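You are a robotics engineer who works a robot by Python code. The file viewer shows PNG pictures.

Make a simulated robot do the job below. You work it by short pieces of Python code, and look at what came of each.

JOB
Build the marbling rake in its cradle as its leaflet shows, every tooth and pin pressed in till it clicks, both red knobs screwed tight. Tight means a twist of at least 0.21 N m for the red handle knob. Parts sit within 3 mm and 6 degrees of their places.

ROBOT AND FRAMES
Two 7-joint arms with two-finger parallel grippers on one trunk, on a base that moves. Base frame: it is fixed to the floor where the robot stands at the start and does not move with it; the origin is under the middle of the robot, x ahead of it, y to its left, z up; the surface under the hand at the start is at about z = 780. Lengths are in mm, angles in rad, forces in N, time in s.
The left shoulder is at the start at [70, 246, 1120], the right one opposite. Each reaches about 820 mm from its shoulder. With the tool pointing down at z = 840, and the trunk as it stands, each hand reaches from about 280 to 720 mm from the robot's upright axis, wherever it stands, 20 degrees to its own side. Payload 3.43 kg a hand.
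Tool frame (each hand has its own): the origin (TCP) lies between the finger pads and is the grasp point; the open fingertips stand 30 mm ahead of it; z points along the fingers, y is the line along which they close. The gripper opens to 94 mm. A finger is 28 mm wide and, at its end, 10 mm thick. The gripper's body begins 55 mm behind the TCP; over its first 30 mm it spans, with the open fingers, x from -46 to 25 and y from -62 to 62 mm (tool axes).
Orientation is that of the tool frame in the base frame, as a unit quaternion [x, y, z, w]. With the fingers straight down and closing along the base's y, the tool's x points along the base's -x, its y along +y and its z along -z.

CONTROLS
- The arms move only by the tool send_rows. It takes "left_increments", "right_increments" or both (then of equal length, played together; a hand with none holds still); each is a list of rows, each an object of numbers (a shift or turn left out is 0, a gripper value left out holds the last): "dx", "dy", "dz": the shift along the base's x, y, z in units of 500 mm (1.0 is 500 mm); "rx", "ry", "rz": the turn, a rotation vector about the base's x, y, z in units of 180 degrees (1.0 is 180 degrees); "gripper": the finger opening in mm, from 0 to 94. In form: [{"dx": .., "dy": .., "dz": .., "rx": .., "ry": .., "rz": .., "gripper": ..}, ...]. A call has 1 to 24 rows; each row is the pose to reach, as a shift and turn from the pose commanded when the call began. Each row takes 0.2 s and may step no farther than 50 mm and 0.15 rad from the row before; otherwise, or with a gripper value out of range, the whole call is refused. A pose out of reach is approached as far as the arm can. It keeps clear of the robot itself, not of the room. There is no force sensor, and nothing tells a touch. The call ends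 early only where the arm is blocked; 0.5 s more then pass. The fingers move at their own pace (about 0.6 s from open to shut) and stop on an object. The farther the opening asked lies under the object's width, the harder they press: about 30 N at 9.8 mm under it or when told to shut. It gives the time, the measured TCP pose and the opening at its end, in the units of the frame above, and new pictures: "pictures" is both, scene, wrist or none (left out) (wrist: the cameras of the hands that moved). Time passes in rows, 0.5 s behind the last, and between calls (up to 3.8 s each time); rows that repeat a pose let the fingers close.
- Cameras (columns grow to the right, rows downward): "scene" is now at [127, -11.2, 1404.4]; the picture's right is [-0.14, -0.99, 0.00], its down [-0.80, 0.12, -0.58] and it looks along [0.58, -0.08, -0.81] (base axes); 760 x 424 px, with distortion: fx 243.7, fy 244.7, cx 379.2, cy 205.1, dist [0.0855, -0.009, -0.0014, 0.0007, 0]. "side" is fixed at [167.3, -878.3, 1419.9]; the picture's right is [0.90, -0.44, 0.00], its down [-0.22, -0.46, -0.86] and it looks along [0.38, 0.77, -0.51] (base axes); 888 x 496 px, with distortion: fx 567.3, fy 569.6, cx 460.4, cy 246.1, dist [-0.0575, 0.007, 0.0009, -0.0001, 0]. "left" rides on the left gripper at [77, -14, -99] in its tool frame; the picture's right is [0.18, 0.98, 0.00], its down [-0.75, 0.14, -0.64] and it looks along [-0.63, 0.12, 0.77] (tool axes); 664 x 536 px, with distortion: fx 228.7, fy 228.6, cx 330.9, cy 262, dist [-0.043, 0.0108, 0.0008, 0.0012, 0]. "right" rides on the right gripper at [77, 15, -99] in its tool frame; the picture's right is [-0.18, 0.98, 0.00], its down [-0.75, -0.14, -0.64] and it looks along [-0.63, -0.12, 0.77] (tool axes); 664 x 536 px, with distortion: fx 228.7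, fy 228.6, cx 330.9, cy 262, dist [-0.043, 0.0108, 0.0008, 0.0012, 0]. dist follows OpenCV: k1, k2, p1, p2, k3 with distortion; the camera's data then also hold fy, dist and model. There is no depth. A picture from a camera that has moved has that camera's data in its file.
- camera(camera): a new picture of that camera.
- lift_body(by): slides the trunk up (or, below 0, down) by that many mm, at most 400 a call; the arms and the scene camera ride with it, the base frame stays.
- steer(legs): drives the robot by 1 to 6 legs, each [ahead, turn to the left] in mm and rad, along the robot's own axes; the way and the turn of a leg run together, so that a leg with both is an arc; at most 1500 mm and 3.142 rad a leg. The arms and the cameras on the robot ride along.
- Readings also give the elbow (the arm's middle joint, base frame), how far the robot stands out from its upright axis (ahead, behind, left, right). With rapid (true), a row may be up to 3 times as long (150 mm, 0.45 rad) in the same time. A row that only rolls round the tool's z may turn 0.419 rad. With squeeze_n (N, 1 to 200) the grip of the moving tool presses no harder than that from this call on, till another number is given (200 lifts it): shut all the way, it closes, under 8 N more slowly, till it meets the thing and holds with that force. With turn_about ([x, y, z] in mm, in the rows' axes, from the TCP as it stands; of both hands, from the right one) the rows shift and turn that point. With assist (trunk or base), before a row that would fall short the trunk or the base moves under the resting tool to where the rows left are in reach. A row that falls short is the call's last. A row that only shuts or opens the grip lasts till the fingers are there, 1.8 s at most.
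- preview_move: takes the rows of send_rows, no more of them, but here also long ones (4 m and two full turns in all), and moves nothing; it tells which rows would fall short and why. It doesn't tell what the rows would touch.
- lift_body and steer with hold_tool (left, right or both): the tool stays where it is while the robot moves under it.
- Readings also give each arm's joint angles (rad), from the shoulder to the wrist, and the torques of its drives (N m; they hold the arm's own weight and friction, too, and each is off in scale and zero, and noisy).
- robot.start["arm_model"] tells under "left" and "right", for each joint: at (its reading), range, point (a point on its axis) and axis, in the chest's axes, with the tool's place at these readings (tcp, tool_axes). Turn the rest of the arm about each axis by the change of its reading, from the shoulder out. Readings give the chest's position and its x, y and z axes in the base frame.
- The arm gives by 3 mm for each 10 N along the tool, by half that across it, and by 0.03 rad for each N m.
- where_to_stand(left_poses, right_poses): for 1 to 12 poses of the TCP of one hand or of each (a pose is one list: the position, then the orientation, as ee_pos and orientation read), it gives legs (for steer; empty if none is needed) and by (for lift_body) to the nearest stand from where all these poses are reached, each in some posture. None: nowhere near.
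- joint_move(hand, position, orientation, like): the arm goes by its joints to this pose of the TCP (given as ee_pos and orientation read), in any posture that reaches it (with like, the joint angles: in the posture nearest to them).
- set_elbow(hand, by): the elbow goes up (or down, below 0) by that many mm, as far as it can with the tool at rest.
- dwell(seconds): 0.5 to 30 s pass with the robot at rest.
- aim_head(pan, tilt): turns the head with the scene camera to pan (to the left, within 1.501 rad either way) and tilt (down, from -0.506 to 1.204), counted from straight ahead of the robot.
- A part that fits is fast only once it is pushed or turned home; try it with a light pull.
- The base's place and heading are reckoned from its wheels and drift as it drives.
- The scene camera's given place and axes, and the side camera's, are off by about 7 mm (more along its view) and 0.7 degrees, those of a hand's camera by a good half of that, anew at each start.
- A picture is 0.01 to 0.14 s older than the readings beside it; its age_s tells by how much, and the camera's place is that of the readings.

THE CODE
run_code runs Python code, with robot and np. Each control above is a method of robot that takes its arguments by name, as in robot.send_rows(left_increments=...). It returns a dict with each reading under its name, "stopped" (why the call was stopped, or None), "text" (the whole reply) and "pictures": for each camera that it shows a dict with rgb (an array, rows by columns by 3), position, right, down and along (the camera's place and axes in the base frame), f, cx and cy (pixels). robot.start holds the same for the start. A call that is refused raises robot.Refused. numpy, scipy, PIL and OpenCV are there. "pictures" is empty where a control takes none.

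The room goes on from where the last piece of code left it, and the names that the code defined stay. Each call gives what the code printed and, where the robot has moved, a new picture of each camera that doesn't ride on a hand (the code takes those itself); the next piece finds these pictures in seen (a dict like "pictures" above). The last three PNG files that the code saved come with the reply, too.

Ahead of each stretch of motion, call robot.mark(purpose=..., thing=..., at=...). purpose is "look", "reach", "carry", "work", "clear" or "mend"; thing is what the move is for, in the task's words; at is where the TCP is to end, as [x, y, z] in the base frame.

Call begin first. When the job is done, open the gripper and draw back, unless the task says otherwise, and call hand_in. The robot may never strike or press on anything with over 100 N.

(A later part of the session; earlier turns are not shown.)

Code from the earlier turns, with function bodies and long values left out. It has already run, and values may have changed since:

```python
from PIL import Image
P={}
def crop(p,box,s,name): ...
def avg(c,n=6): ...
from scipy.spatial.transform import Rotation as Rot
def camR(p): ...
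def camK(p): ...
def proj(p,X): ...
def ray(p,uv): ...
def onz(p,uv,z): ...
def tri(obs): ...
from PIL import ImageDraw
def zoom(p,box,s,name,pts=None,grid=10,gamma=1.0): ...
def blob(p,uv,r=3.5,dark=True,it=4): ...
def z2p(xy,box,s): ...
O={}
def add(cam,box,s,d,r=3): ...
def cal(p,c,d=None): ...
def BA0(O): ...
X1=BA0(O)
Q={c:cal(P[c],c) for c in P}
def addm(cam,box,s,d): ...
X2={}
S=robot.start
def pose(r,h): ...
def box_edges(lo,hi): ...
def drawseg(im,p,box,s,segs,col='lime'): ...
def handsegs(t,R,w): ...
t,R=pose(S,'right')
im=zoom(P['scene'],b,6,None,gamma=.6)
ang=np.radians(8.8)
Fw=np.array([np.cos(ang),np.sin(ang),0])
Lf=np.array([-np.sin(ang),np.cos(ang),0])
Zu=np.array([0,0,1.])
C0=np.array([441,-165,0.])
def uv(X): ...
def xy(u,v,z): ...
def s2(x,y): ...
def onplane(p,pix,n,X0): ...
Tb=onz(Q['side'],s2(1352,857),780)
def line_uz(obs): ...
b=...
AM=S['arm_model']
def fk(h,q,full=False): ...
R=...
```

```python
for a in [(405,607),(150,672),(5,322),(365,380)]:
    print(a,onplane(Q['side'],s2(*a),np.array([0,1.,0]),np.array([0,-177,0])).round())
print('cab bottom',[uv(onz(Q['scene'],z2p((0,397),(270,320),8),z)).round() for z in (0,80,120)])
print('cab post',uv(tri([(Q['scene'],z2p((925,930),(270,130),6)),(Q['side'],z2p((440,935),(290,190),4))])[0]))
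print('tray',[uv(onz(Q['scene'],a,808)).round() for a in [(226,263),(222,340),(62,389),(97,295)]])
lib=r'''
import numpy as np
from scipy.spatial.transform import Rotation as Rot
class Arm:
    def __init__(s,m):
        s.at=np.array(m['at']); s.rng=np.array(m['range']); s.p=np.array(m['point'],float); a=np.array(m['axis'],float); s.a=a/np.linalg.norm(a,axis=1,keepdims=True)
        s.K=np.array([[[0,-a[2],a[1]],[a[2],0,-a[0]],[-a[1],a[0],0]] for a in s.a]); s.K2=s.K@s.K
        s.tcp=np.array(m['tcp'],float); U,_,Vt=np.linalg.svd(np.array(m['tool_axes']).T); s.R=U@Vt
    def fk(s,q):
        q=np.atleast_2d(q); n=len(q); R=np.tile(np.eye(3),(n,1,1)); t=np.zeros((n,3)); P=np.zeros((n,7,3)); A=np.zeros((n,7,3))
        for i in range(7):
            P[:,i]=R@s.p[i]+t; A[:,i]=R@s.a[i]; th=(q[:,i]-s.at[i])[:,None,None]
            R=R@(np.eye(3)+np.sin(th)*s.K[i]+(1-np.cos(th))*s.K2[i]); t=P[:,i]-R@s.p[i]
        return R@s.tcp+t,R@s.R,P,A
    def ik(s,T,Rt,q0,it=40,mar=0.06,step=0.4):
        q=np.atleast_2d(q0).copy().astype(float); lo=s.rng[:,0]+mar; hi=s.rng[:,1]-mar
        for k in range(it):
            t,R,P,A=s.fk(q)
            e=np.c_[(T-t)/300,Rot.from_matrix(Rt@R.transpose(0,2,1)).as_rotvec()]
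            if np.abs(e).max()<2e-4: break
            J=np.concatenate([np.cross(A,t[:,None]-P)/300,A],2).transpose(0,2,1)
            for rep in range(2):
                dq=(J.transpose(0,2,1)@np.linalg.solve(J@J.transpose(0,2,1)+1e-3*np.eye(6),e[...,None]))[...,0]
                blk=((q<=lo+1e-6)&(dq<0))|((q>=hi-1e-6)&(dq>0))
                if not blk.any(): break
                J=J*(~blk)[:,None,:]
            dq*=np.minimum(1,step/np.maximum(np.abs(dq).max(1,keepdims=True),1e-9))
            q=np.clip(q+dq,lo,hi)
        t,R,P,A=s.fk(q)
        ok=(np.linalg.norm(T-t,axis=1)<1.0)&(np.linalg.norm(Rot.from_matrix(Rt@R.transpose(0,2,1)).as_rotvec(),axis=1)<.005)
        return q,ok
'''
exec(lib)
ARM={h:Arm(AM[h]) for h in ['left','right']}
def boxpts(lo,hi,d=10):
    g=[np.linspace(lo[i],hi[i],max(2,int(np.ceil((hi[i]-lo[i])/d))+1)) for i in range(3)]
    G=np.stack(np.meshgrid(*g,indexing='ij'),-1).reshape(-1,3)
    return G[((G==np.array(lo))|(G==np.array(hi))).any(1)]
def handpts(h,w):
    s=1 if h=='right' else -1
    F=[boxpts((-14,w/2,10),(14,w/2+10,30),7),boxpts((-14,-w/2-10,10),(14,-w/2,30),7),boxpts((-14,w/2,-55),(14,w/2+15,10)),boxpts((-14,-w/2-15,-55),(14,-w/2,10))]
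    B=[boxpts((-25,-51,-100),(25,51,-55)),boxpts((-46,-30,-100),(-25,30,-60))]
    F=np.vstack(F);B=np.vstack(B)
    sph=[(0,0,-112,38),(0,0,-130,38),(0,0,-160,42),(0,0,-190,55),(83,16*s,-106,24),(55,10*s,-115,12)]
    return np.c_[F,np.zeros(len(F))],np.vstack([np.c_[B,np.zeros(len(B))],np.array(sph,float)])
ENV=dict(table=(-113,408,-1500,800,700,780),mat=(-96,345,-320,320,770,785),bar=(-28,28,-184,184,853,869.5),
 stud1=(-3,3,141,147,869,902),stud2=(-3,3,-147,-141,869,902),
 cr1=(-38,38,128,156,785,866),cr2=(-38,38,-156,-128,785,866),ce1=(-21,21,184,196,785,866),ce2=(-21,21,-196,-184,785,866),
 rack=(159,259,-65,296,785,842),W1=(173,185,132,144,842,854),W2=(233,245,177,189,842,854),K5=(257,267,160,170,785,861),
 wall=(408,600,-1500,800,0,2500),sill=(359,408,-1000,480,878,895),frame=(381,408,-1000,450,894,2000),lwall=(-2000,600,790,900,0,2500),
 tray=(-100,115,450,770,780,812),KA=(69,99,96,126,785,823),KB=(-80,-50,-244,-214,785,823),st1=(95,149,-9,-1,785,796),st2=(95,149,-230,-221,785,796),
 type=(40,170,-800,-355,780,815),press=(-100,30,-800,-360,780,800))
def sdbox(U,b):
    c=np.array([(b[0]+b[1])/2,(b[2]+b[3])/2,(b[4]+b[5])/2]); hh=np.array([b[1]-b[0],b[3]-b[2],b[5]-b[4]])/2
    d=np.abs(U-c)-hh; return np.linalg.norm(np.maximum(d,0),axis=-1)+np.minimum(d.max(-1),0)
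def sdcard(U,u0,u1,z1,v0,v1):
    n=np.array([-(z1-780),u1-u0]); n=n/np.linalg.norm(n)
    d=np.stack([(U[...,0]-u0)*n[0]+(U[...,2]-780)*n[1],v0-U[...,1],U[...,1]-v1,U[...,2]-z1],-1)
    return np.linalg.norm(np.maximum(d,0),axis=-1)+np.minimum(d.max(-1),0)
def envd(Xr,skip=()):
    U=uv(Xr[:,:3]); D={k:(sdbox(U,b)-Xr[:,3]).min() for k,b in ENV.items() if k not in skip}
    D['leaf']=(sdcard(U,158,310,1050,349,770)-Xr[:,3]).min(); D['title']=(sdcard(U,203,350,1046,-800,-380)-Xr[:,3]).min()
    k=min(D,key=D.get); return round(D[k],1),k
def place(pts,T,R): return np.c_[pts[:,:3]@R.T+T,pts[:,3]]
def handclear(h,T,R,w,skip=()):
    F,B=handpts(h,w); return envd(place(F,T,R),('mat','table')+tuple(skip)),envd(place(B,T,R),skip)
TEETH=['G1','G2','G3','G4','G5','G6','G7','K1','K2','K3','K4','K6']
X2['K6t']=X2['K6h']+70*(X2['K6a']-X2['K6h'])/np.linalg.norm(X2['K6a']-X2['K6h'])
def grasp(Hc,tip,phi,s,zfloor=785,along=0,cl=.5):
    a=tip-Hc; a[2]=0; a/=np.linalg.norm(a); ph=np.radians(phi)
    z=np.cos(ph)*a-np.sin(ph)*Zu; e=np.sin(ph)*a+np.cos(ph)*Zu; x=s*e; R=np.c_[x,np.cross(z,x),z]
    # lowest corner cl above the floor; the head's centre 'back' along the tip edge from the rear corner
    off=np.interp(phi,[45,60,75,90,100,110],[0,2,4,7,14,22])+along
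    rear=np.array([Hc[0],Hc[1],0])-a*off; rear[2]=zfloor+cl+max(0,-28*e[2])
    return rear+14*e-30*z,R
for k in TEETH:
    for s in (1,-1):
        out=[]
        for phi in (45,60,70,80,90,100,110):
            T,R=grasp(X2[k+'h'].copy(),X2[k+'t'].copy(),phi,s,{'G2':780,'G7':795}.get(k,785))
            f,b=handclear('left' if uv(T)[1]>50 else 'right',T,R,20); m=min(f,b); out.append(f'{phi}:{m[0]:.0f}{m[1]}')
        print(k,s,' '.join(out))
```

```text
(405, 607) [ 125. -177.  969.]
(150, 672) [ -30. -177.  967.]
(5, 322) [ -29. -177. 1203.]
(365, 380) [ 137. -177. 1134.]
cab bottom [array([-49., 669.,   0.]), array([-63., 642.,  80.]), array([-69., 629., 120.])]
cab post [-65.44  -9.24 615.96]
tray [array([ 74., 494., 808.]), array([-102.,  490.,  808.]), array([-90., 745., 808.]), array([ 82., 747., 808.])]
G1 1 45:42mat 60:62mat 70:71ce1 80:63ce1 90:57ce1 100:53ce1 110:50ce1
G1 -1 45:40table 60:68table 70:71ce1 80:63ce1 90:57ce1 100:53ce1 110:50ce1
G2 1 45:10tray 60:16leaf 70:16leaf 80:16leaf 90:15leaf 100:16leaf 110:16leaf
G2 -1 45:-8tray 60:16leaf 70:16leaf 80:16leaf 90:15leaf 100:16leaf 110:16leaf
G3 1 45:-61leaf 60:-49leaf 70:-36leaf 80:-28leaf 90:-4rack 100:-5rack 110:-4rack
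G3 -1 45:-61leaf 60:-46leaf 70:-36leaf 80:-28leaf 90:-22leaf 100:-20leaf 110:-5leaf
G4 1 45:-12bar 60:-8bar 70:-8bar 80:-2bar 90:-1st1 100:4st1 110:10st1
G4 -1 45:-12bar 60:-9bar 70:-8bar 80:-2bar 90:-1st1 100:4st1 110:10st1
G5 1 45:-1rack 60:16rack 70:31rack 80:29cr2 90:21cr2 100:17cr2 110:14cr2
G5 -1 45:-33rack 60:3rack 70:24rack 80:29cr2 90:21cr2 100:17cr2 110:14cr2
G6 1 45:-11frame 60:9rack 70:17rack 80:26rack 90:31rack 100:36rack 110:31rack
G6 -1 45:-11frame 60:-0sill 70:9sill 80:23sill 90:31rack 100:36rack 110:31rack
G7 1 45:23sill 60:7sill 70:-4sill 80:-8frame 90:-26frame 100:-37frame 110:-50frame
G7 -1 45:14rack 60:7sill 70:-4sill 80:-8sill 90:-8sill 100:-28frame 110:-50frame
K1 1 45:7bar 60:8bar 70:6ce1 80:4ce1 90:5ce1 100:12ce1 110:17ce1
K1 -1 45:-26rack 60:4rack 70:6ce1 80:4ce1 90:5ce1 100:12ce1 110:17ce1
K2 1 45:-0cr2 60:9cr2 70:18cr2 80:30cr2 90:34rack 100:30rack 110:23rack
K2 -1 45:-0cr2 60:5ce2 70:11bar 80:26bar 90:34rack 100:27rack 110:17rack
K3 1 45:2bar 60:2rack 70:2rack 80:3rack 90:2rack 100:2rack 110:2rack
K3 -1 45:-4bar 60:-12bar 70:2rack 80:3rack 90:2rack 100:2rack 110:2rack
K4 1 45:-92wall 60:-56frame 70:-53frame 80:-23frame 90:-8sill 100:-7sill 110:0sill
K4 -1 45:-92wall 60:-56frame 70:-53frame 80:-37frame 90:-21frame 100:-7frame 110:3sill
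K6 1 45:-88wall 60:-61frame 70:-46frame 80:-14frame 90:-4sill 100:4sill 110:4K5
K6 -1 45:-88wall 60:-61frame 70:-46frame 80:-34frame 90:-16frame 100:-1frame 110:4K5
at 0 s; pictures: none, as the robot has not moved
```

```python
rng=np.random.default_rng(0)
def stand(u,v,th,z=1121): return (xy(u,v,z),Rot.from_euler('z',np.radians(th+8.8)).as_matrix())
def stand_of(r): return (np.array(r['chest position'],float),np.array(r['chest axes'],float).T)
ST0=stand_of(S); print(uv(ST0[0]))
def armsph(h,q):
    t,R,Pj,A=ARM[h].fk(q); n=len(t)
    L=[];rad=[]
    for f,r in [(.35,58),(.6,58),(.8,60),(1,68)]: L.append(Pj[:,1]*(1-f)+Pj[:,3]*f); rad.append(r)
    for f,r in [(.3,55),(.5,48),(.7,45),(.85,48),(1,55)]: L.append(Pj[:,4]*(1-(f-.3)/.7)+Pj[:,5]*(f-.3)/.7); rad.append(r)
    return np.stack(L,1),np.array(rad),t,R
def selfd(h,q):
    L,rad,t,R=armsph(h,q)
    F,B=HP[h]; Bp=np.einsum('nij,kj->nki',R,B[:,:3])+t[:,None]
    pts=np.concatenate([L[:,2:],Bp],1); rr=np.r_[rad[2:],B[:,3]]
    d=np.minimum(sdbox(pts,(-30,130,-177,177,-153,90)),sdbox(pts,(-200,10,-90,90,-900,100)))
    d=np.minimum(d,sdbox(pts,(-60,150,-100,100,90,380)))
    return (d-rr).min(1)
HP={}
for h in ARM:
    F,B=handpts(h,20); HP[h]=(F[::7],np.vstack([B[:-6][::9],B[-6:]]))
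def armenv(h,q,st):
    L,rad,t,R=armsph(h,q); U=uv((L@st[1].T+st[0]).reshape(-1,3)).reshape(L.shape)
    D=[sdbox(U,b) for b in ENV.values()]+[sdcard(U,158,310,1050,349,770),sdcard(U,203,350,1046,-800,-380)]
    return (np.min(D,0)-rad).min(1)
def solve(h,T,R,st,n=60,mar=.08):
    A=ARM[h]; q0=rng.uniform(A.rng[:,0],A.rng[:,1],(n,7))
    q,ok=A.ik(st[1].T@(T-st[0]),st[1].T@R,q0,mar=mar); q=q[ok]
    if not len(q): return q,np.zeros(0)
    d=np.minimum(selfd(h,q),armenv(h,q,st)); return q,d
def inspose(hole,phi,s,az,h=50):
    # az: heading of the fingers in the table frame (0 = toward the wall, + to the left)
    d=np.cos(np.radians(az))*Fw+np.sin(np.radians(az))*Lf; ph=np.radians(phi); a=-Zu; n=-d
    z=np.cos(ph)*a-np.sin(ph)*n; x=s*(np.sin(ph)*a+np.cos(ph)*n); R=np.c_[x,np.cross(z,x),z]
    return hole+h*Zu-26*z,R
import time
for name,st in [('now',ST0),('mid',stand(-390,20,0))]:
  for h,hole in [('left','S2'),('right','S6')]:
    for phi in (60,90,105):
      for s in (1,-1):
        out=[]
        for az in (-120,-90,-60,-40,-20,0,20,40,60,90,120):
            T,R=inspose(X1[hole],phi,s,az); hc=min(handclear(h,T,R,20))[0]
            q,d=solve(h,T,R,st,30); out.append(f'{az}:'+(f'{d.max():.0f}' if len(d) else '-')+f'/{hc:.0f}')
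        print(name,h,phi,s,' '.join(out))
```

```text
[-409.46  231.16 1121.  ]
now left 60 1 -120:130/28 -90:119/31 -60:121/30 -40:94/29 -20:71/33 0:70/36 20:90/36 40:-/36 60:-/26 90:-/20 120:-/36
now left 60 -1 -120:130/28 -90:119/31 -60:121/30 -40:94/29 -20:71/33 0:70/36 20:91/36 40:-/36 60:-/36 90:-/36 120:-/36
now left 90 1 -120:32/14 -90:59/-8 -60:61/3 -40:79/13 -20:54/27 0:53/33 20:6/28 40:-/25 60:-/-3 90:-/-35 120:-/20
now left 90 -1 -120:32/4 -90:59/3 -60:62/3 -40:79/8 -20:54/22 0:53/36 20:9/31 40:-/8 60:-/4 90:-/-35 120:-/4
now left 105 1 -120:-7/-7 -90:23/-26 -60:23/-6 -40:35/-4 -20:55/-4 0:63/-4 20:13/-4 40:-/-4 60:-/-8 90:-/-61 120:-/-6
now left 105 -1 -120:-7/-7 -90:23/-13 -60:23/-13 -40:35/-8 -20:55/7 0:63/23 20:12/11 40:-/-3 60:-/-8 90:-/-61 120:-/-6
now right 60 1 -120:118/36 -90:75/20 -60:105/26 -40:-/36 -20:-/36 0:-/36 20:-/32 40:132/28 60:121/30 90:119/31 120:130/28
now right 60 -1 -120:118/36 -90:75/36 -60:105/36 -40:-/36 -20:-/36 0:-/36 20:-/32 40:132/28 60:121/30 90:119/31 120:130/28
now right 90 1 -120:-/24 -90:-35/-35 -60:27/-3 -40:80/25 -20:79/28 0:-/33 20:104/27 40:66/12 60:46/3 90:59/-7 120:-/14
now right 90 -1 -120:-/4 -90:-35/-35 -60:27/4 -40:80/8 -20:79/31 0:-/35 20:104/22 40:66/8 60:46/3 90:59/3 120:-/4
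now right 105 1 -120:-/-11 -90:-61/-61 -60:6/-8 -40:35/-4 -20:55/-4 0:63/-4 20:55/-4 40:24/-4 60:-9/-9 90:23/-27 120:-/-4
now right 105 -1 -120:-/-11 -90:-61/-61 -60:6/-8 -40:36/-3 -20:55/11 0:63/23 20:55/7 40:24/-8 60:-9/-13 90:24/-13 120:-/-6
mid left 60 1 -120:130/28 -90:119/31 -60:-/30 -40:-/29 -20:-/33 0:-/36 20:41/36 40:74/36 60:102/26 90:75/20 120:87/36
mid left 60 -1 -120:130/28 -90:119/31 -60:-/30 -40:-/29 -20:-/33 0:-/36 20:41/36 40:74/36 60:101/36 90:75/36 120:87/36
mid left 90 1 -120:32/14 -90:59/-8 -60:62/3 -40:-/13 -20:-/27 0:19/33 20:29/28 40:33/25 60:4/-3 90:-/-35 120:-/20
mid left 90 -1 -120:32/4 -90:59/3 -60:62/3 -40:-/8 -20:-/22 0:19/36 20:29/31 40:34/8 60:3/4 90:-/-35 120:-/4
mid left 105 1 -120:-7/-7 -90:23/-26 -60:23/-6 -40:35/-4 -20:55/-4 0:63/-4 20:54/-4 40:35/-4 60:2/-8 90:-/-61 120:-/-6
mid left 105 -1 -120:-7/-7 -90:23/-13 -60:23/-13 -40:35/-8 -20:55/7 0:63/23 20:55/11 40:35/-3 60:6/-8 90:-/-61 120:-/-6
mid right 60 1 -120:101/36 -90:75/20 -60:105/26 -40:74/36 -20:41/36 0:-/36 20:-/32 40:-/28 60:-/30 90:119/31 120:130/28
mid right 60 -1 -120:102/36 -90:75/36 -60:105/36 -40:74/36 -20:41/36 0:-/36 20:-/32 40:-/28 60:-/30 90:119/31 120:130/28
mid right 90 1 -120:-/24 -90:-/-35 -60:16/-3 -40:56/25 -20:29/28 0:20/33 20:-/27 40:-/12 60:46/3 90:59/-7 120:74/14
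mid right 90 -1 -120:-/4 -90:-/-35 -60:-0/4 -40:57/8 -20:29/31 0:20/35 20:-/22 40:-/8 60:46/3 90:59/3 120:74/4
mid right 105 1 -120:-/-11 -90:-/-61 -60:6/-8 -40:35/-4 -20:55/-4 0:63/-4 20:55/-4 40:24/-4 60:-9/-9 90:24/-27 120:19/-4
mid right 105 -1 -120:-/-11 -90:-/-61 -60:6/-8 -40:35/-3 -20:55/11 0:63/23 20:55/7 40:24/-8 60:-9/-13 90:24/-13 120:20/-6
at 0 s; pictures: none, as the robot has not moved
```

```python
RD=np.diag([-1.,1,-1])
def Rof(ps,p=0,r=0): return Rot.from_euler('ZYX',[ps+8.8,-p,r],degrees=True).as_matrix()@RD
def W(T,ps,p=0,r=0,g=np.nan): return np.r_[np.array(T,float),ps,p,r,g]
def RofW(w): return Rof(w[3],w[4],w[5])
def mkpath(ws,v=40,wv=.135,rnd=25,acc=2.5,nmin=1):
    ws=np.array(ws,float)
    for i in range(1,len(ws)):
        if np.isnan(ws[i,6]): ws[i,6]=ws[i-1,6]
    def seglen(a,b):
        D=np.linspace(a,b,12); Rs=Rot.from_euler('ZYX',np.c_[D[:,3],-D[:,4],D[:,5]],degrees=True)
        return max(np.linalg.norm(b[:3]-a[:3])/v,(Rs[1:]*Rs[:-1].inv()).magnitude().sum()/wv,1e-3)
    L=np.r_[0,np.cumsum([seglen(a,b) for a,b in zip(ws[:-1],ws[1:])])]
    s=np.linspace(0,L[-1],max(200,int(L[-1]*30))); D=np.array([np.interp(s,L,ws[:,j]) for j in range(7)]).T
    k=int(min(rnd/v,L[-1]/3)/(s[1]-s[0]))
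    if k>0 and len(ws)>2:
        Pd=np.vstack([2*D[0]-D[k:0:-1],D,2*D[-1]-D[-2:-k-2:-1]]); ker=np.ones(2*k+1)/(2*k+1)
        D=np.array([np.convolve(Pd[:,j],ker,'valid') for j in range(7)]).T
    ta=min(acc,np.sqrt(L[-1]*acc)); n=max(nmin,int(np.ceil(L[-1]*ta/acc**1*(1/ta*acc)+ta))) if False else max(nmin,int(np.ceil((L[-1]+acc) if L[-1]>acc else 2*np.sqrt(L[-1]*acc))))
    tt=np.linspace(0,n,n*20+1); vv=np.minimum(1,np.minimum(tt,n-tt)/min(acc,n/2)); ss=np.r_[0,np.cumsum((vv[1:]+vv[:-1])/2)]; ss=ss/ss[-1]*L[-1]
    out=np.array([np.interp(ss[20::20],s,D[:,j]) for j in range(7)]).T; out[-1]=ws[-1]
    return out
def torows(path,T0,R0,Roff=None):
    rows=[]
    for w in path:
        d=(w[:3]-T0)/500; rv=Rot.from_matrix(RofW(w)@R0.T).as_rotvec()/np.pi
        r=dict(dx=d[0],dy=d[1],dz=d[2],rx=rv[0],ry=rv[1],rz=rv[2])
        if not np.isnan(w[6]): r['gripper']=float(np.clip(w[6],0,94))
        rows.append({k:float(x) for k,x in r.items()})
    return rows
def track(h,path,q0,st,nb=40,dq=.38):
    A=ARM[h]; qs=np.atleast_2d(q0); best=np.array([60.]*len(qs)); hist=[]
    for i,w in enumerate(path):
        idx=np.r_[np.arange(len(qs)),rng.integers(0,len(qs),nb)]
        seeds=qs[idx]+np.r_[np.zeros((len(qs),7)),rng.normal(0,.2,(nb,7))]
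        q,ok=A.ik(st[1].T@(w[:3]-st[0]),st[1].T@RofW(w),seeds,it=10,mar=.05)
        ok&=np.abs(q-qs[idx]).max(1)<dq
        if not ok.any(): return i,qs,best,hist
        q=q[ok]; idx=idx[ok]; d=np.minimum(selfd(h,q),armenv(h,q,st)); b=np.minimum(best[idx],d)
        m=d>0
        if not m.any(): return i,qs,best,hist
        q,b,idx=q[m],b[m],idx[m]; o=np.argsort(-b); keep=[]
        for j in o:
            if all(np.abs(q[j]-q[k]).max()>.1 for k in keep): keep.append(j)
        keep=keep[:nb]; qs,best=q[keep],b[keep]; hist.append((qs,idx[keep]))
    return -1,qs,best,hist
def heading(a): return np.degrees(np.arctan2(a@Lf,a@Fw))
CUR={h:W(S[h+'_ee_pos'],-8.8,0,0,94) for h in ARM}
LAST=S
def pickW(k,phi,s=1,wrap=0,zfloor=785,along=0,g=22):
    T,R=grasp(X2[k+'h'].copy(),X2[k+'t'].copy(),phi,s,zfloor,along); a=X2[k+'t']-X2[k+'h']
    w=W(T,heading(-s*a)+360*wrap,s*(phi-90),0,g); assert np.allclose(RofW(w),R,atol=1e-6); return w
def insW(hole,phi,s,az,hh=80,wrap=0):
    T,R=inspose(hole,phi,s,az,hh); w=W(T,az+(0 if s>0 else 180)+360*wrap,s*phi); assert np.allclose(RofW(w),R,atol=1e-6); return w
def up(w,dz,**k):
    w=w.copy(); w[2]+=dz
    for key,val in k.items(): w[dict(ps=3,p=4,r=5,g=6)[key]]=val
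    return w
for k,phi,wrap,hole in [('G1',60,0,'S1'),('G1',60,-1,'S1'),('G2',70,0,'S2'),('G2',70,-1,'S2'),('G3',92,0,'S3'),('G3',92,-1,'S3')]:
    pk=pickW(k,phi,1,wrap); q,d=solve('left',pk[:3],RofW(pk),ST0,100)
    p1=mkpath([CUR['left'],up(pk,100),pk]); i,qs,b,_=track('left',p1,S['left_joint angles'],ST0)
    print(k,pk,'reach',i,len(p1),b.max(),qs[0], 'n sol',len(q))
    if i<0:
      for az in (0,-20,-40):
        iw=insW(X1[hole],phi,1,az); p2=mkpath([pk,up(pk,120),up(iw,30),iw]); i2,q2,b2,_=track('left',p2,qs,ST0); print('   ',az,i2,len(p2),b2.max(),q2[0])
```

```text
G1 [376.07 143.35 818.48 152.78 -30.     0.    22.  ] reach 20 27 60.0 [ 2.92  0.29  0.22  2.44 -0.34 -0.2   2.93] n sol 0
G1 [ 376.07  143.35  818.48 -207.22  -30.      0.     22.  ] reach 24 31 60.0 [ 2.29  0.82  0.92  2.46 -1.42 -1.42 -1.  ] n sol 0
G2 [503.07 218.52 818.48  91.97 -20.     0.    22.  ] reach -1 19 60.0 [ 2.25  0.26  0.08  1.78  0.41 -0.54  1.5 ] n sol 51
    0 19 23 25.03974048334085 [ 2.44 -0.32  1.03  1.92 -1.18 -1.65  2.95]
    -20 -1 25 55.309229146882956 [ 2.11 -0.12  1.02  2.15 -1.93 -1.82  2.95]
    -40 -1 27 60.0 [ 2.23  0.02  0.86  2.29 -2.47 -1.4   2.83]
G2 [ 503.07  218.52  818.48 -268.03  -20.      0.     22.  ] reach 34 39 60.0 [ 0.76  0.88  2.52  1.9  -1.13 -2.03 -2.94] n sol 42
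G3 [673.33 166.88 815.97 111.34   2.     0.    22.  ] reach -1 21 7.9253553798485825 [ 1.48  0.07  1.15  0.42 -0.76 -1.6   2.9 ] n sol 63
    0 14 25 8.170455991504951 [ 2.13 -0.35  0.75  1.24 -0.67 -1.86  2.92]
    -20 18 27 8.171885110067294 [ 2.26 -0.35  0.85  1.64 -1.13 -1.72  2.93]
    -40 -1 29 8.174565061926948 [ 1.83 -0.05  0.85  2.08 -2.7  -1.92  2.95]
G3 [ 673.33  166.88  815.97 -248.66    2.      0.     22.  ] reach 32 37 46.674789364669834 [ 1.58  0.23  1.53  0.68 -0.93 -1.93 -2.95] n sol 45
at 0 s; pictures: none, as the robot has not moved
```

```python
def prev(h,ws,n=24):
    # coarse rows along the way, for preview only
    p=mkpath([CUR[h]]+list(ws),acc=.1,rnd=0)
    idx=np.unique(np.round(np.linspace(0,len(p)-1,min(n,len(p)))).astype(int))
    r=robot.preview_move(**{h+'_increments':torows(p[idx],CUR[h][:3],RofW(CUR[h]))}); return r
pk=pickW('G2',70); 
r=prev('left',[up(pk,100),pk]); print(r.keys()); print(r['text'])
for az in (0,-20,-40):
    iw=insW(X1['S2'],70,1,az); print(az,prev('left',[up(pk,100),pk,up(pk,120),up(iw,30),iw])['text'])
for wrap in (0,-1):
    pk=pickW('G1',85,1,wrap); print('G1',wrap,prev('left',[up(pk,100),pk])['text'])
```

```text
dict_keys(['stopped', 'text', 'every row is in reach', 'pictures'])
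every row is in reach
0 left hand would fall short: row 23, 24 (row 23: the arm would meet the robot's body; short by 8.0 mm and 0.052 rad; another posture of the arm reaches the last pose; with assist the robot looks for a place from which the rows are in reach)
-20 every row is in reach
-40 every row is in reach
G1 0 every row is in reach
G1 -1 left hand would fall short: row 20, 21 (row 20: the arm would meet the robot's body; short by 1.0 mm and 0.227 rad; another posture of the arm reaches the last pose; with assist the robot looks for a place from which the rows are in reach)
at 0 s; pictures: scene, side
```

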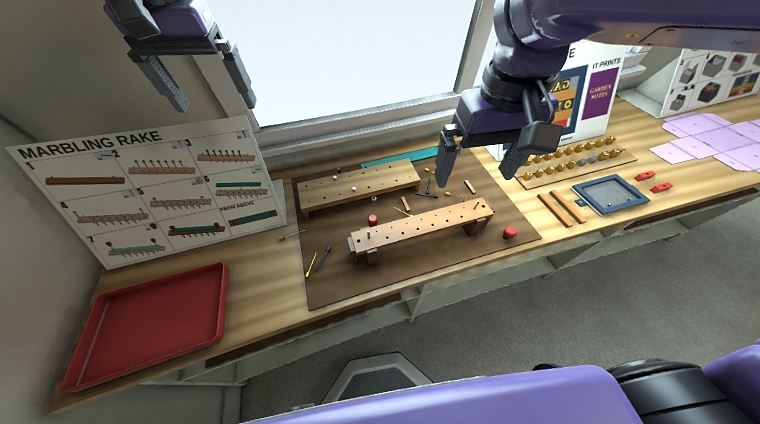

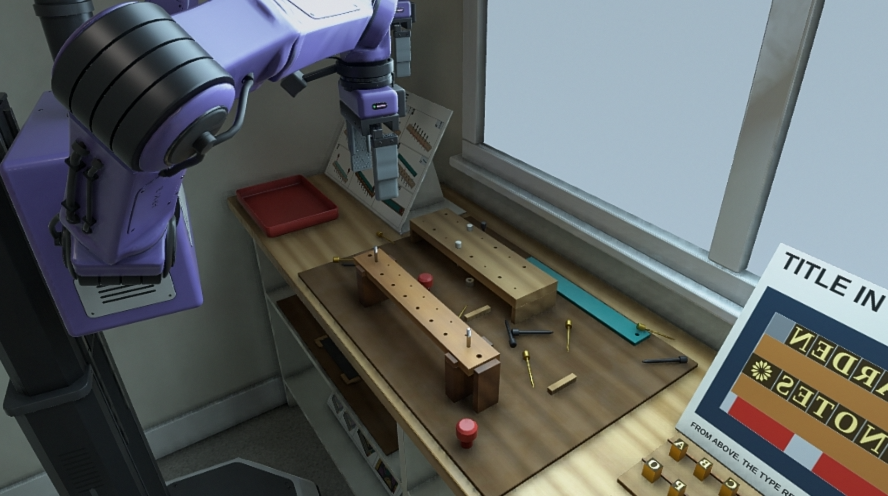

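```python
def short(r):
    t=r['text']; return 'OK' if r['every row is in reach'] else t.split('short: ')[1][:110]
for k,h,opts,hole,azs in [('G1','left',[(65,1,0),(75,1,0),(85,1,0),(70,-1,0)],'S1',(-20,-40,-55)),('G3','left',[(92,1,0)],'S3',(-20,-35)),
    ('G4','right',[(95,1,0),(95,1,1),(95,-1,0)],'S4',(-20,20,40)),('G5','right',[(60,1,0),(75,1,0)],'S6',(-20,20,40,60)),('G6','right',[(90,1,0),(100,1,0)],'S5',(-20,20,40)),('G7','right',[(45,1,0),(45,1,-1),(50,-1,0)],'S7',(20,45,60))]:
    for phi,s,wrap in opts:
        pk=pickW(k,phi,s,wrap,zfloor={'G7':795}.get(k,785)); r=short(prev(h,[up(pk,100),pk])); print(k,phi,s,wrap,pk[3].round(),r)
        if r=='OK':
            for az in azs:
              for wr in ([0] if s>0 else [0,-1]):
                iw=insW(X1[hole],phi,s,az,wrap=wr)
                try: print('    ',az,wr,short(prev(h,[up(pk,100),pk,up(pk,120),up(iw,30),iw,up(iw,-30)])))
                except robot.Refused as e: print('    ',az,wr,e)
```

```text
Traceback (most recent call last):
  File "code14", line 7, in <module>
    pk=pickW(k,phi,s,wrap,zfloor={'G7':795}.get(k,785)); r=short(prev(h,[up(pk,100),pk])); print(k,phi,s,wrap,pk[3].round(),r)
                                                           ~~~~~^^^^^^^^^^^^^^^^^^^^^^^^^
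  File "code14", line 3, in short
    t=r['text']; return 'OK' if r['every row is in reach'] else t.split('short: ')[1][:110]
                                ~^^^^^^^^^^^^^^^^^^^^^^^^^
KeyError: 'every row is in reach'
at 0 s; pictures: scene, side
```

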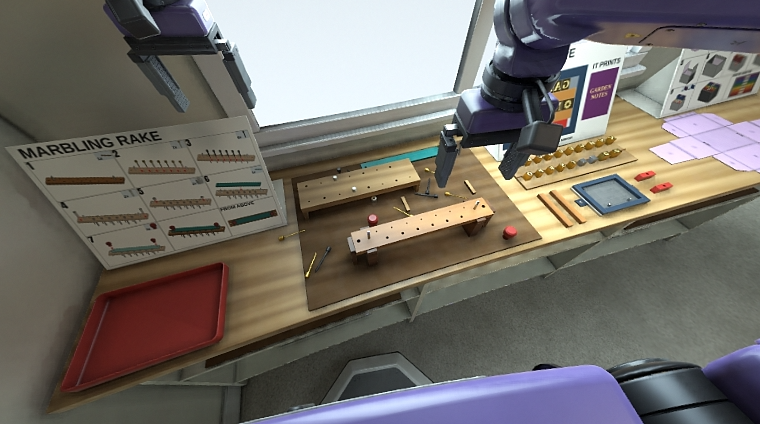

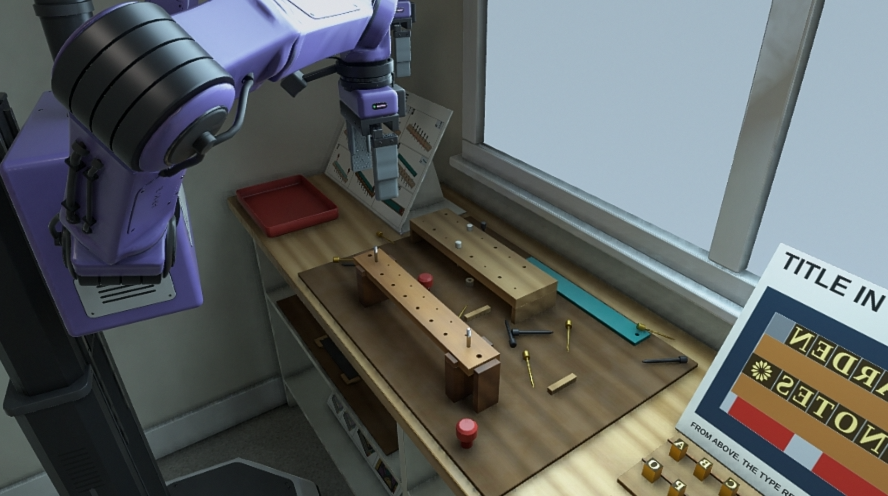

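```python
def short(r):
    t=r['text']; return 'OK' if t.startswith('every row') else t.split('short: ',1)[-1][:125]
t0=time.time()
for k,h,opts,hole,azs in [('G1','left',[(65,1,0),(75,1,0),(85,1,0),(70,-1,0)],'S1',(-20,-40,-55)),('G3','left',[(92,1,0)],'S3',(-20,-35)),
    ('G4','right',[(95,1,0),(95,1,1),(95,-1,0)],'S4',(-20,20,40)),('G5','right',[(60,1,0),(75,1,0)],'S6',(-20,20,40,60)),('G6','right',[(90,1,0),(100,1,0)],'S5',(-20,20,40)),('G7','right',[(45,1,0),(45,1,-1),(50,-1,0)],'S7',(20,45,60))]:
    for phi,s,wrap in opts:
        pk=pickW(k,phi,s,wrap,zfloor={'G7':795}.get(k,785)); r=short(prev(h,[up(pk,100),pk])); print(k,phi,s,wrap,pk[3].round(),r)
        if r=='OK':
            for az in azs:
              for wr in ([0] if s>0 else [0,-1]):
                iw=insW(X1[hole],phi,s,az,wrap=wr)
                try: print('    ',az,wr,short(prev(h,[up(pk,100),pk,up(pk,120),up(iw,30),iw,up(iw,-30)])))
                except robot.Refused as e: print('    ',az,wr,e)
print(time.time()-t0)
```

```text
G1 65 1 0 153.0 row 21, 22 (row 21: joint 4 at its end (1 is at the shoulder); short by 4.0 mm and 0.017 rad; another posture of the arm reac
G1 75 1 0 153.0 OK
     -20 0 row 19, 22, 23, 24 (row 19: the arm would meet the robot's body; short by 3.0 mm and 0.07 rad; another posture of the arm rea
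     -40 0 OK
     -55 0 row 23 (row 23: joint 5 at its end (1 is at the shoulder); short by 3.0 mm and 0.052 rad; another posture of the arm reaches 
G1 85 1 0 153.0 OK
     -20 0 row 16, 17, 18, 19, 20, 21, 22, 23, 24 (row 16: the arm would meet the robot's body; short by 7.0 mm and 0.14 rad; another po
     -40 0 row 18, 19, 20, 21, 22, 23, 24 (row 18: the arm would meet the robot's body; short by 9.0 mm and 0.192 rad; another posture o
     -55 0 row 21, 22, 23, 24 (row 21: the arm would meet the robot's body; short by 18.0 mm and 0.436 rad; another posture of the arm r
G1 70 -1 0 -27.0 OK
     -20 0 OK
     -20 -1 row 22 (row 22: the arm would meet the robot's body; short by 12.0 mm and 4.974 rad; another posture of the arm reaches the l
     -40 0 OK
     -40 -1 OK
     -55 0 OK
     -55 -1 OK
G3 92 1 0 111.0 OK
     -20 0 row 20, 21, 22, 23, 24 (row 20: the arm would meet the robot's body; short by 14.0 mm and 0.105 rad; another posture of the a
     -35 0 OK
G4 95 1 0 -144.0 OK
     -20 0 row 20, 21, 22, 23, 24 (row 20: the arm would meet the robot's body; short by 10.0 mm and 0.297 rad; another posture of the a
     20 0 row 19, 20, 21, 22, 23, 24 (row 19: the arm would meet the robot's body; short by 5.0 mm and 0.157 rad; another posture of th
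     40 0 row 20, 21, 22, 23, 24 (row 20: joint 4, 7 at its end (1 is at the shoulder); short by 4.0 mm and 0.122 rad; another posture 
G4 95 1 1 216.0 row 18, 19, 20 (row 18: the arm would meet the robot's body; short by 0.0 mm and 0.349 rad; another posture of the arm reache
G4 95 -1 0 36.0 OK
     -20 0 OK
     -20 -1 row 21, 22, 23 (row 21: joint 4 at its end (1 is at the shoulder); short by 9.0 mm and 0.332 rad; another posture of the arm 
     20 0 row 20, 21, 22, 23 (row 20: joint 4 at its end (1 is at the shoulder); short by 8.0 mm and 0.244 rad; another posture of the 
     20 -1 OK
     40 0 row 19, 20, 21, 22 (row 19: joint 4 at its end (1 is at the shoulder); short by 6.0 mm and 0.157 rad; another posture of the 
     40 -1 OK
G5 60 1 0 60.0 OK
     -20 0 row 22, 23, 24 (row 22: joint 4 at its end (1 is at the shoulder); short by 9.0 mm and 0.122 rad; the last pose is in reach w
     20 0 OK
     40 0 OK
     60 0 OK
G5 75 1 0 60.0 OK
     -20 0 row 21, 22, 23, 24 (row 21: joint 4 at its end (1 is at the shoulder); short by 13.0 mm and 0.157 rad; the last pose is in re
     20 0 OK
     40 0 OK
     60 0 OK
G6 90 1 0 45.0 OK
     -20 0 row 21, 22, 23 (row 21: joint 4 at its end (1 is at the shoulder); short by 13.0 mm and 0.087 rad; another posture of the arm
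     20 0 OK
     40 0 OK
G6 100 1 0 45.0 OK
     -20 0 OK
     20 0 OK
     40 0 OK
G7 45 1 0 138.0 OK
     20 0 OK
     45 0 OK
     60 0 OK
G7 45 1 -1 -222.0 row 20, 21, 22, 23, 24 (row 20: the arm is stretched; short by 25.0 mm and 4.294 rad; another posture of the arm reaches the 
G7 50 -1 0 -42.0 row 15 (row 15: the arm is stretched; short by 13.0 mm and 0.0 rad; the last pose is in reach with the trunk moved by -50.0 m
23.49498748779297
at 0 s; pictures: scene, side
```

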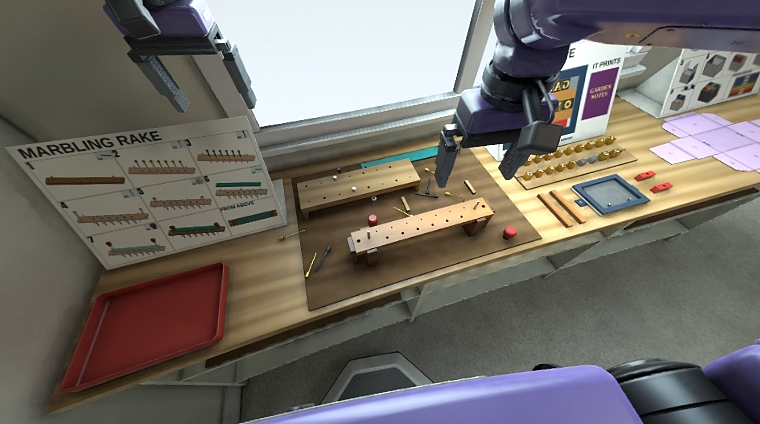

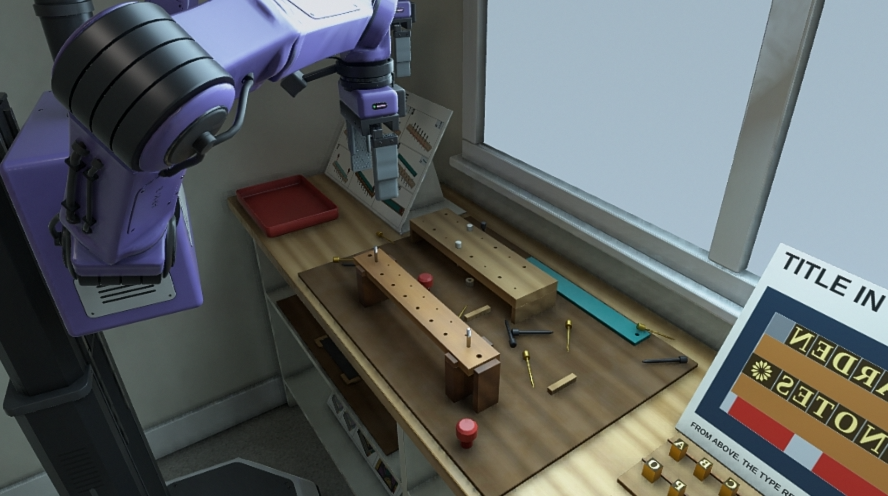

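```python
VIEWS=[]   # every picture kept for the camera fit
STAND=0
def snap(c,n=4,keep=True):
    p=avg(c,n); p['cam']=c; p['stand']=STAND; p['t']=LAST['t']; p['obs']={}
    if c in ARM: p['T'],p['R']=pose(LAST,c); p['w']=LAST[c+'_gripper_width']
    if keep: VIEWS.append(p); p['id']=len(VIEWS)-1
    return p
for c in P:
    p=dict(P[c]); p['cam']=c; p['stand']=0; p['t']=0; p['obs']={k:O[k][c] for k in O if c in O[k]}
    if c in ARM: p['T'],p['R']=pose(S,c); p['w']=94
    VIEWS.append(p); p['id']=len(VIEWS)-1
def report(r,hs):
    for h in hs:
        T,R=pose(r,h); e=np.degrees(Rot.from_matrix(R@RofW(CUR[h]).T).as_rotvec())
        print(f"t={r['t']} {h} T={T} err={T-CUR[h][:3]} rot={e} w={r[h+'_gripper_width']} q={np.array(r[h+'_joint angles'])} elb={uv(r[h+'_elbow']).round()} chest={r['chest position'][2]}",'STOP:'+str(r['stopped']) if r['stopped'] else '')
def play(paths,quiet=False,**kw):
    global LAST
    n=max(len(p) for p in paths.values())
    paths={h:np.vstack([p]+[p[-1:]]*(n-len(p))) for h,p in paths.items()}
    nc=int(np.ceil(n/24)); cuts=np.round(np.linspace(0,n,nc+1)).astype(int)
    for a,b in zip(cuts[:-1],cuts[1:]):
        r=robot.send_rows(**{h+'_increments':torows(p[a:b],CUR[h][:3],RofW(CUR[h])) for h,p in paths.items()},**kw); LAST=r
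        for h,p in paths.items(): CUR[h]=p[b-1].copy()
        if r['stopped']:
            print(r['text']); report(r,paths); raise RuntimeError('stopped')
    if not quiet: report(r,paths)
    return r
def go(h,ws,v=40,wv=.135,rnd=25,hold=0,acc=2.5,quiet=False,**kw):
    p=mkpath([CUR[h]]+list(ws),v=v,wv=wv,rnd=rnd,acc=acc)
    if hold: p=np.vstack([p]+[p[-1:]]*hold)
    return play({h:p},quiet,**kw)
def check(h,ws,skip=(),pv=True,start=None,**kw):
    p=mkpath([CUR[h] if start is None else start]+list(ws),**kw)
    c=[handclear(h,w[:3],RofW(w),w[6],skip) for w in p]
    f=min(range(len(p)),key=lambda i:c[i][0][0]); b=min(range(len(p)),key=lambda i:c[i][1][0])
    print(len(p),'rows; fingers',c[f][0],f,'body',c[b][1],b,short(prev(h,ws)) if pv else '')
pk=pickW('G2',62,1,0,780,g=26); pre=up(pk,45)
ws=[up(pk,170,ps=60),pre]
check('left',ws)
robot.mark(purpose='reach',thing='brass tooth',at=pk[:3].tolist())
go('left',ws)
p=snap('left'); q=cal(p,'left')
im=zoom(p,(0,0,664,400),2.6,None,grid=20,pts=proj(q,[X2['G2h'],X2['G2t']]+list(X1.values())))
drawseg(im,q,(0,0),2.6,handsegs(p['T'],p['R'],p['w'])[:24]); im.save('a.png')
```

```text
17 rows; fingers (np.float64(35.4), 'leaf') 16 body (np.float64(46.8), 'leaf') 16 OK
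t=3.9 left T=[502.6 222.5 858.5] err=[ 0.19  0.49 -0.06] rot=[-0.04  0.25 -0.05] w=26.2 q=[ 2.36  0.36  0.06  1.82  0.53 -0.65  1.4 ] elb=[ -79.  532. 1295.] chest=1121.0
at 4 s; pictures: scene, side, a.png
```

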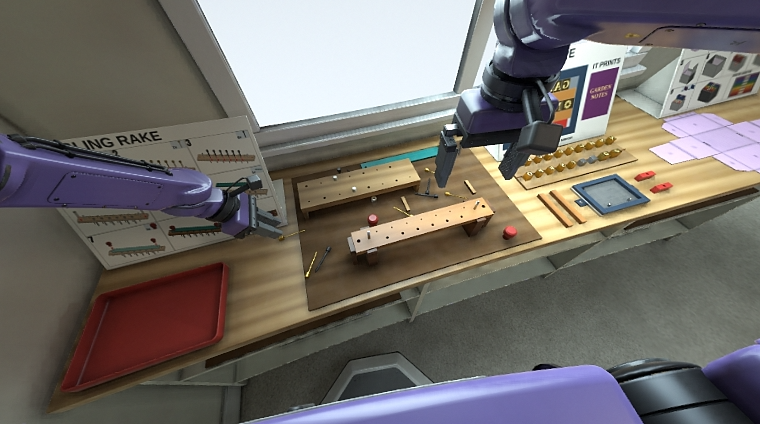

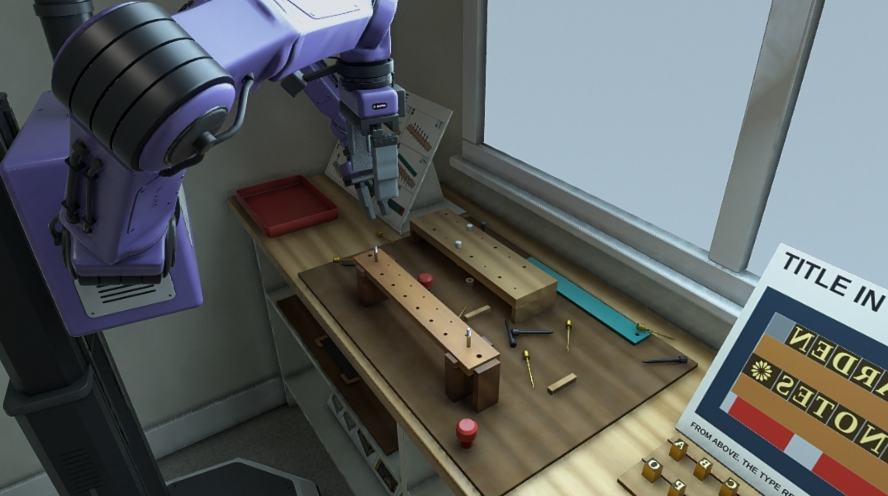

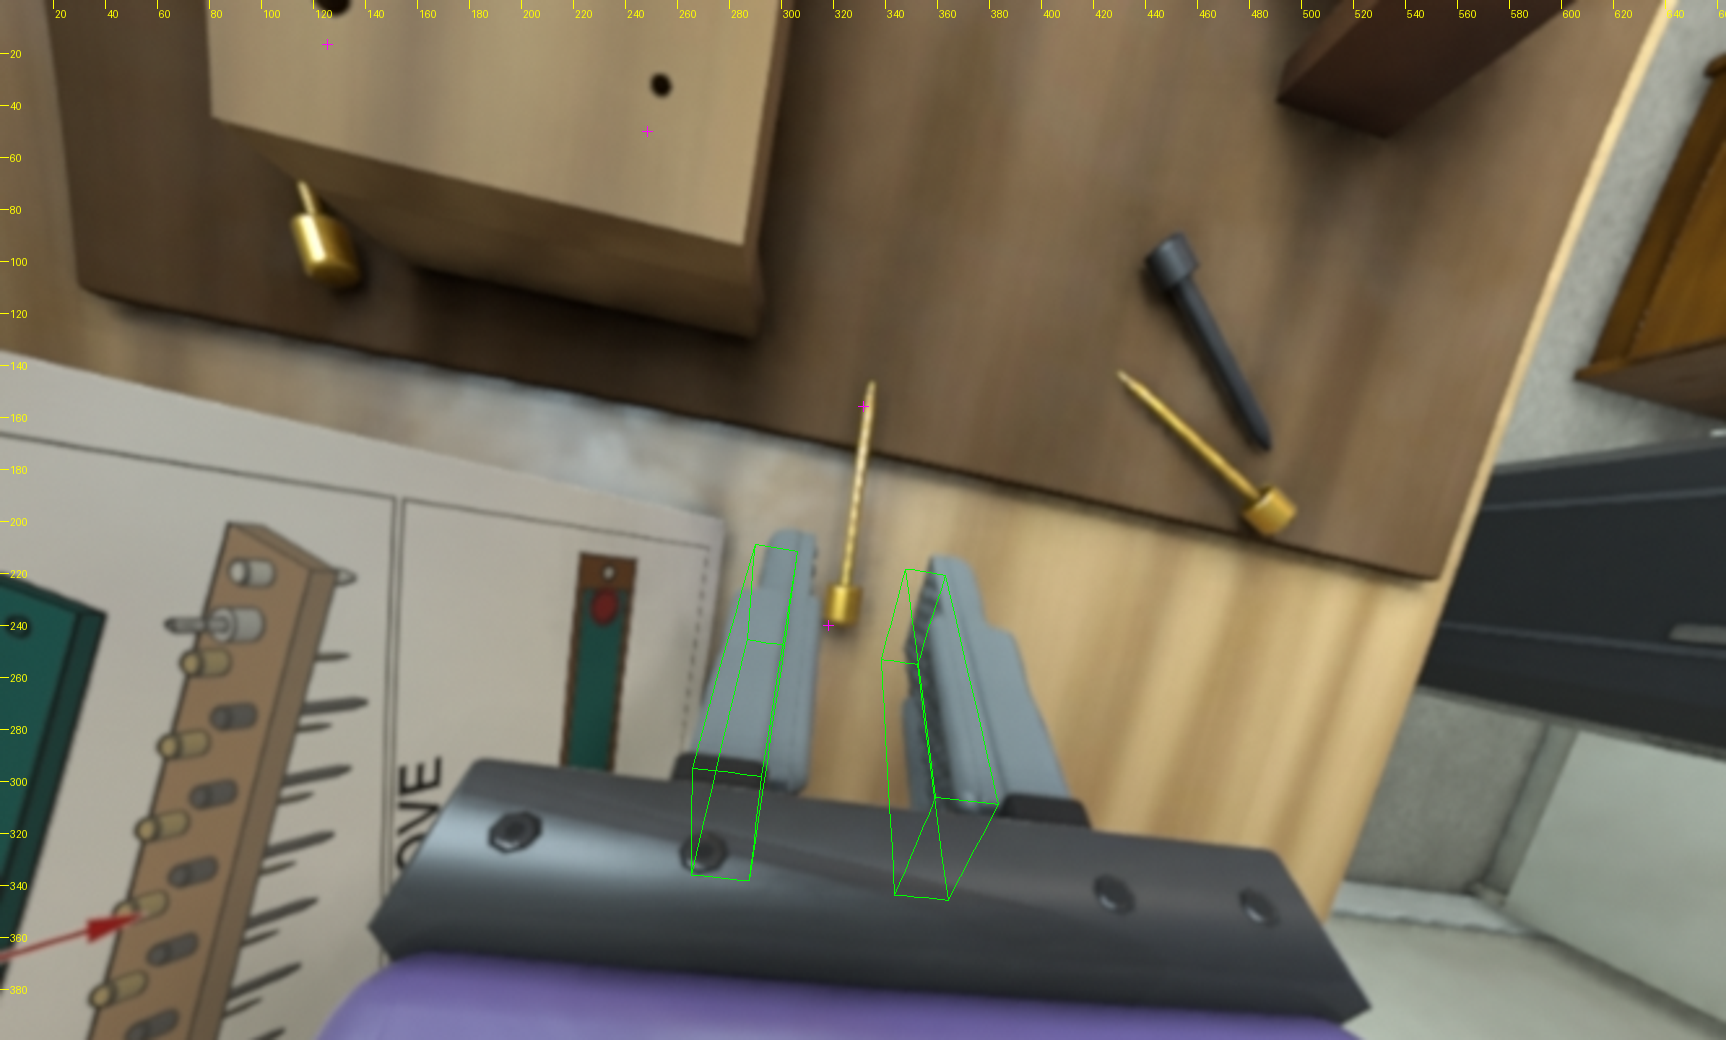

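```python
pL1=p
zoom(p,(280,135,420,325),8,'a.png',gamma=.8)
im=Image.fromarray(p['rgb']).crop((0,120,300,536)).rotate(-90,expand=True); im.resize((im.width*4,im.height*4),Image.BICUBIC).save('b.png')
zoom(p,(0,0,320,140),5.5,'c.png',gamma=.7)
```

```text
at 4 s; pictures: a.png, b.png, c.png
```

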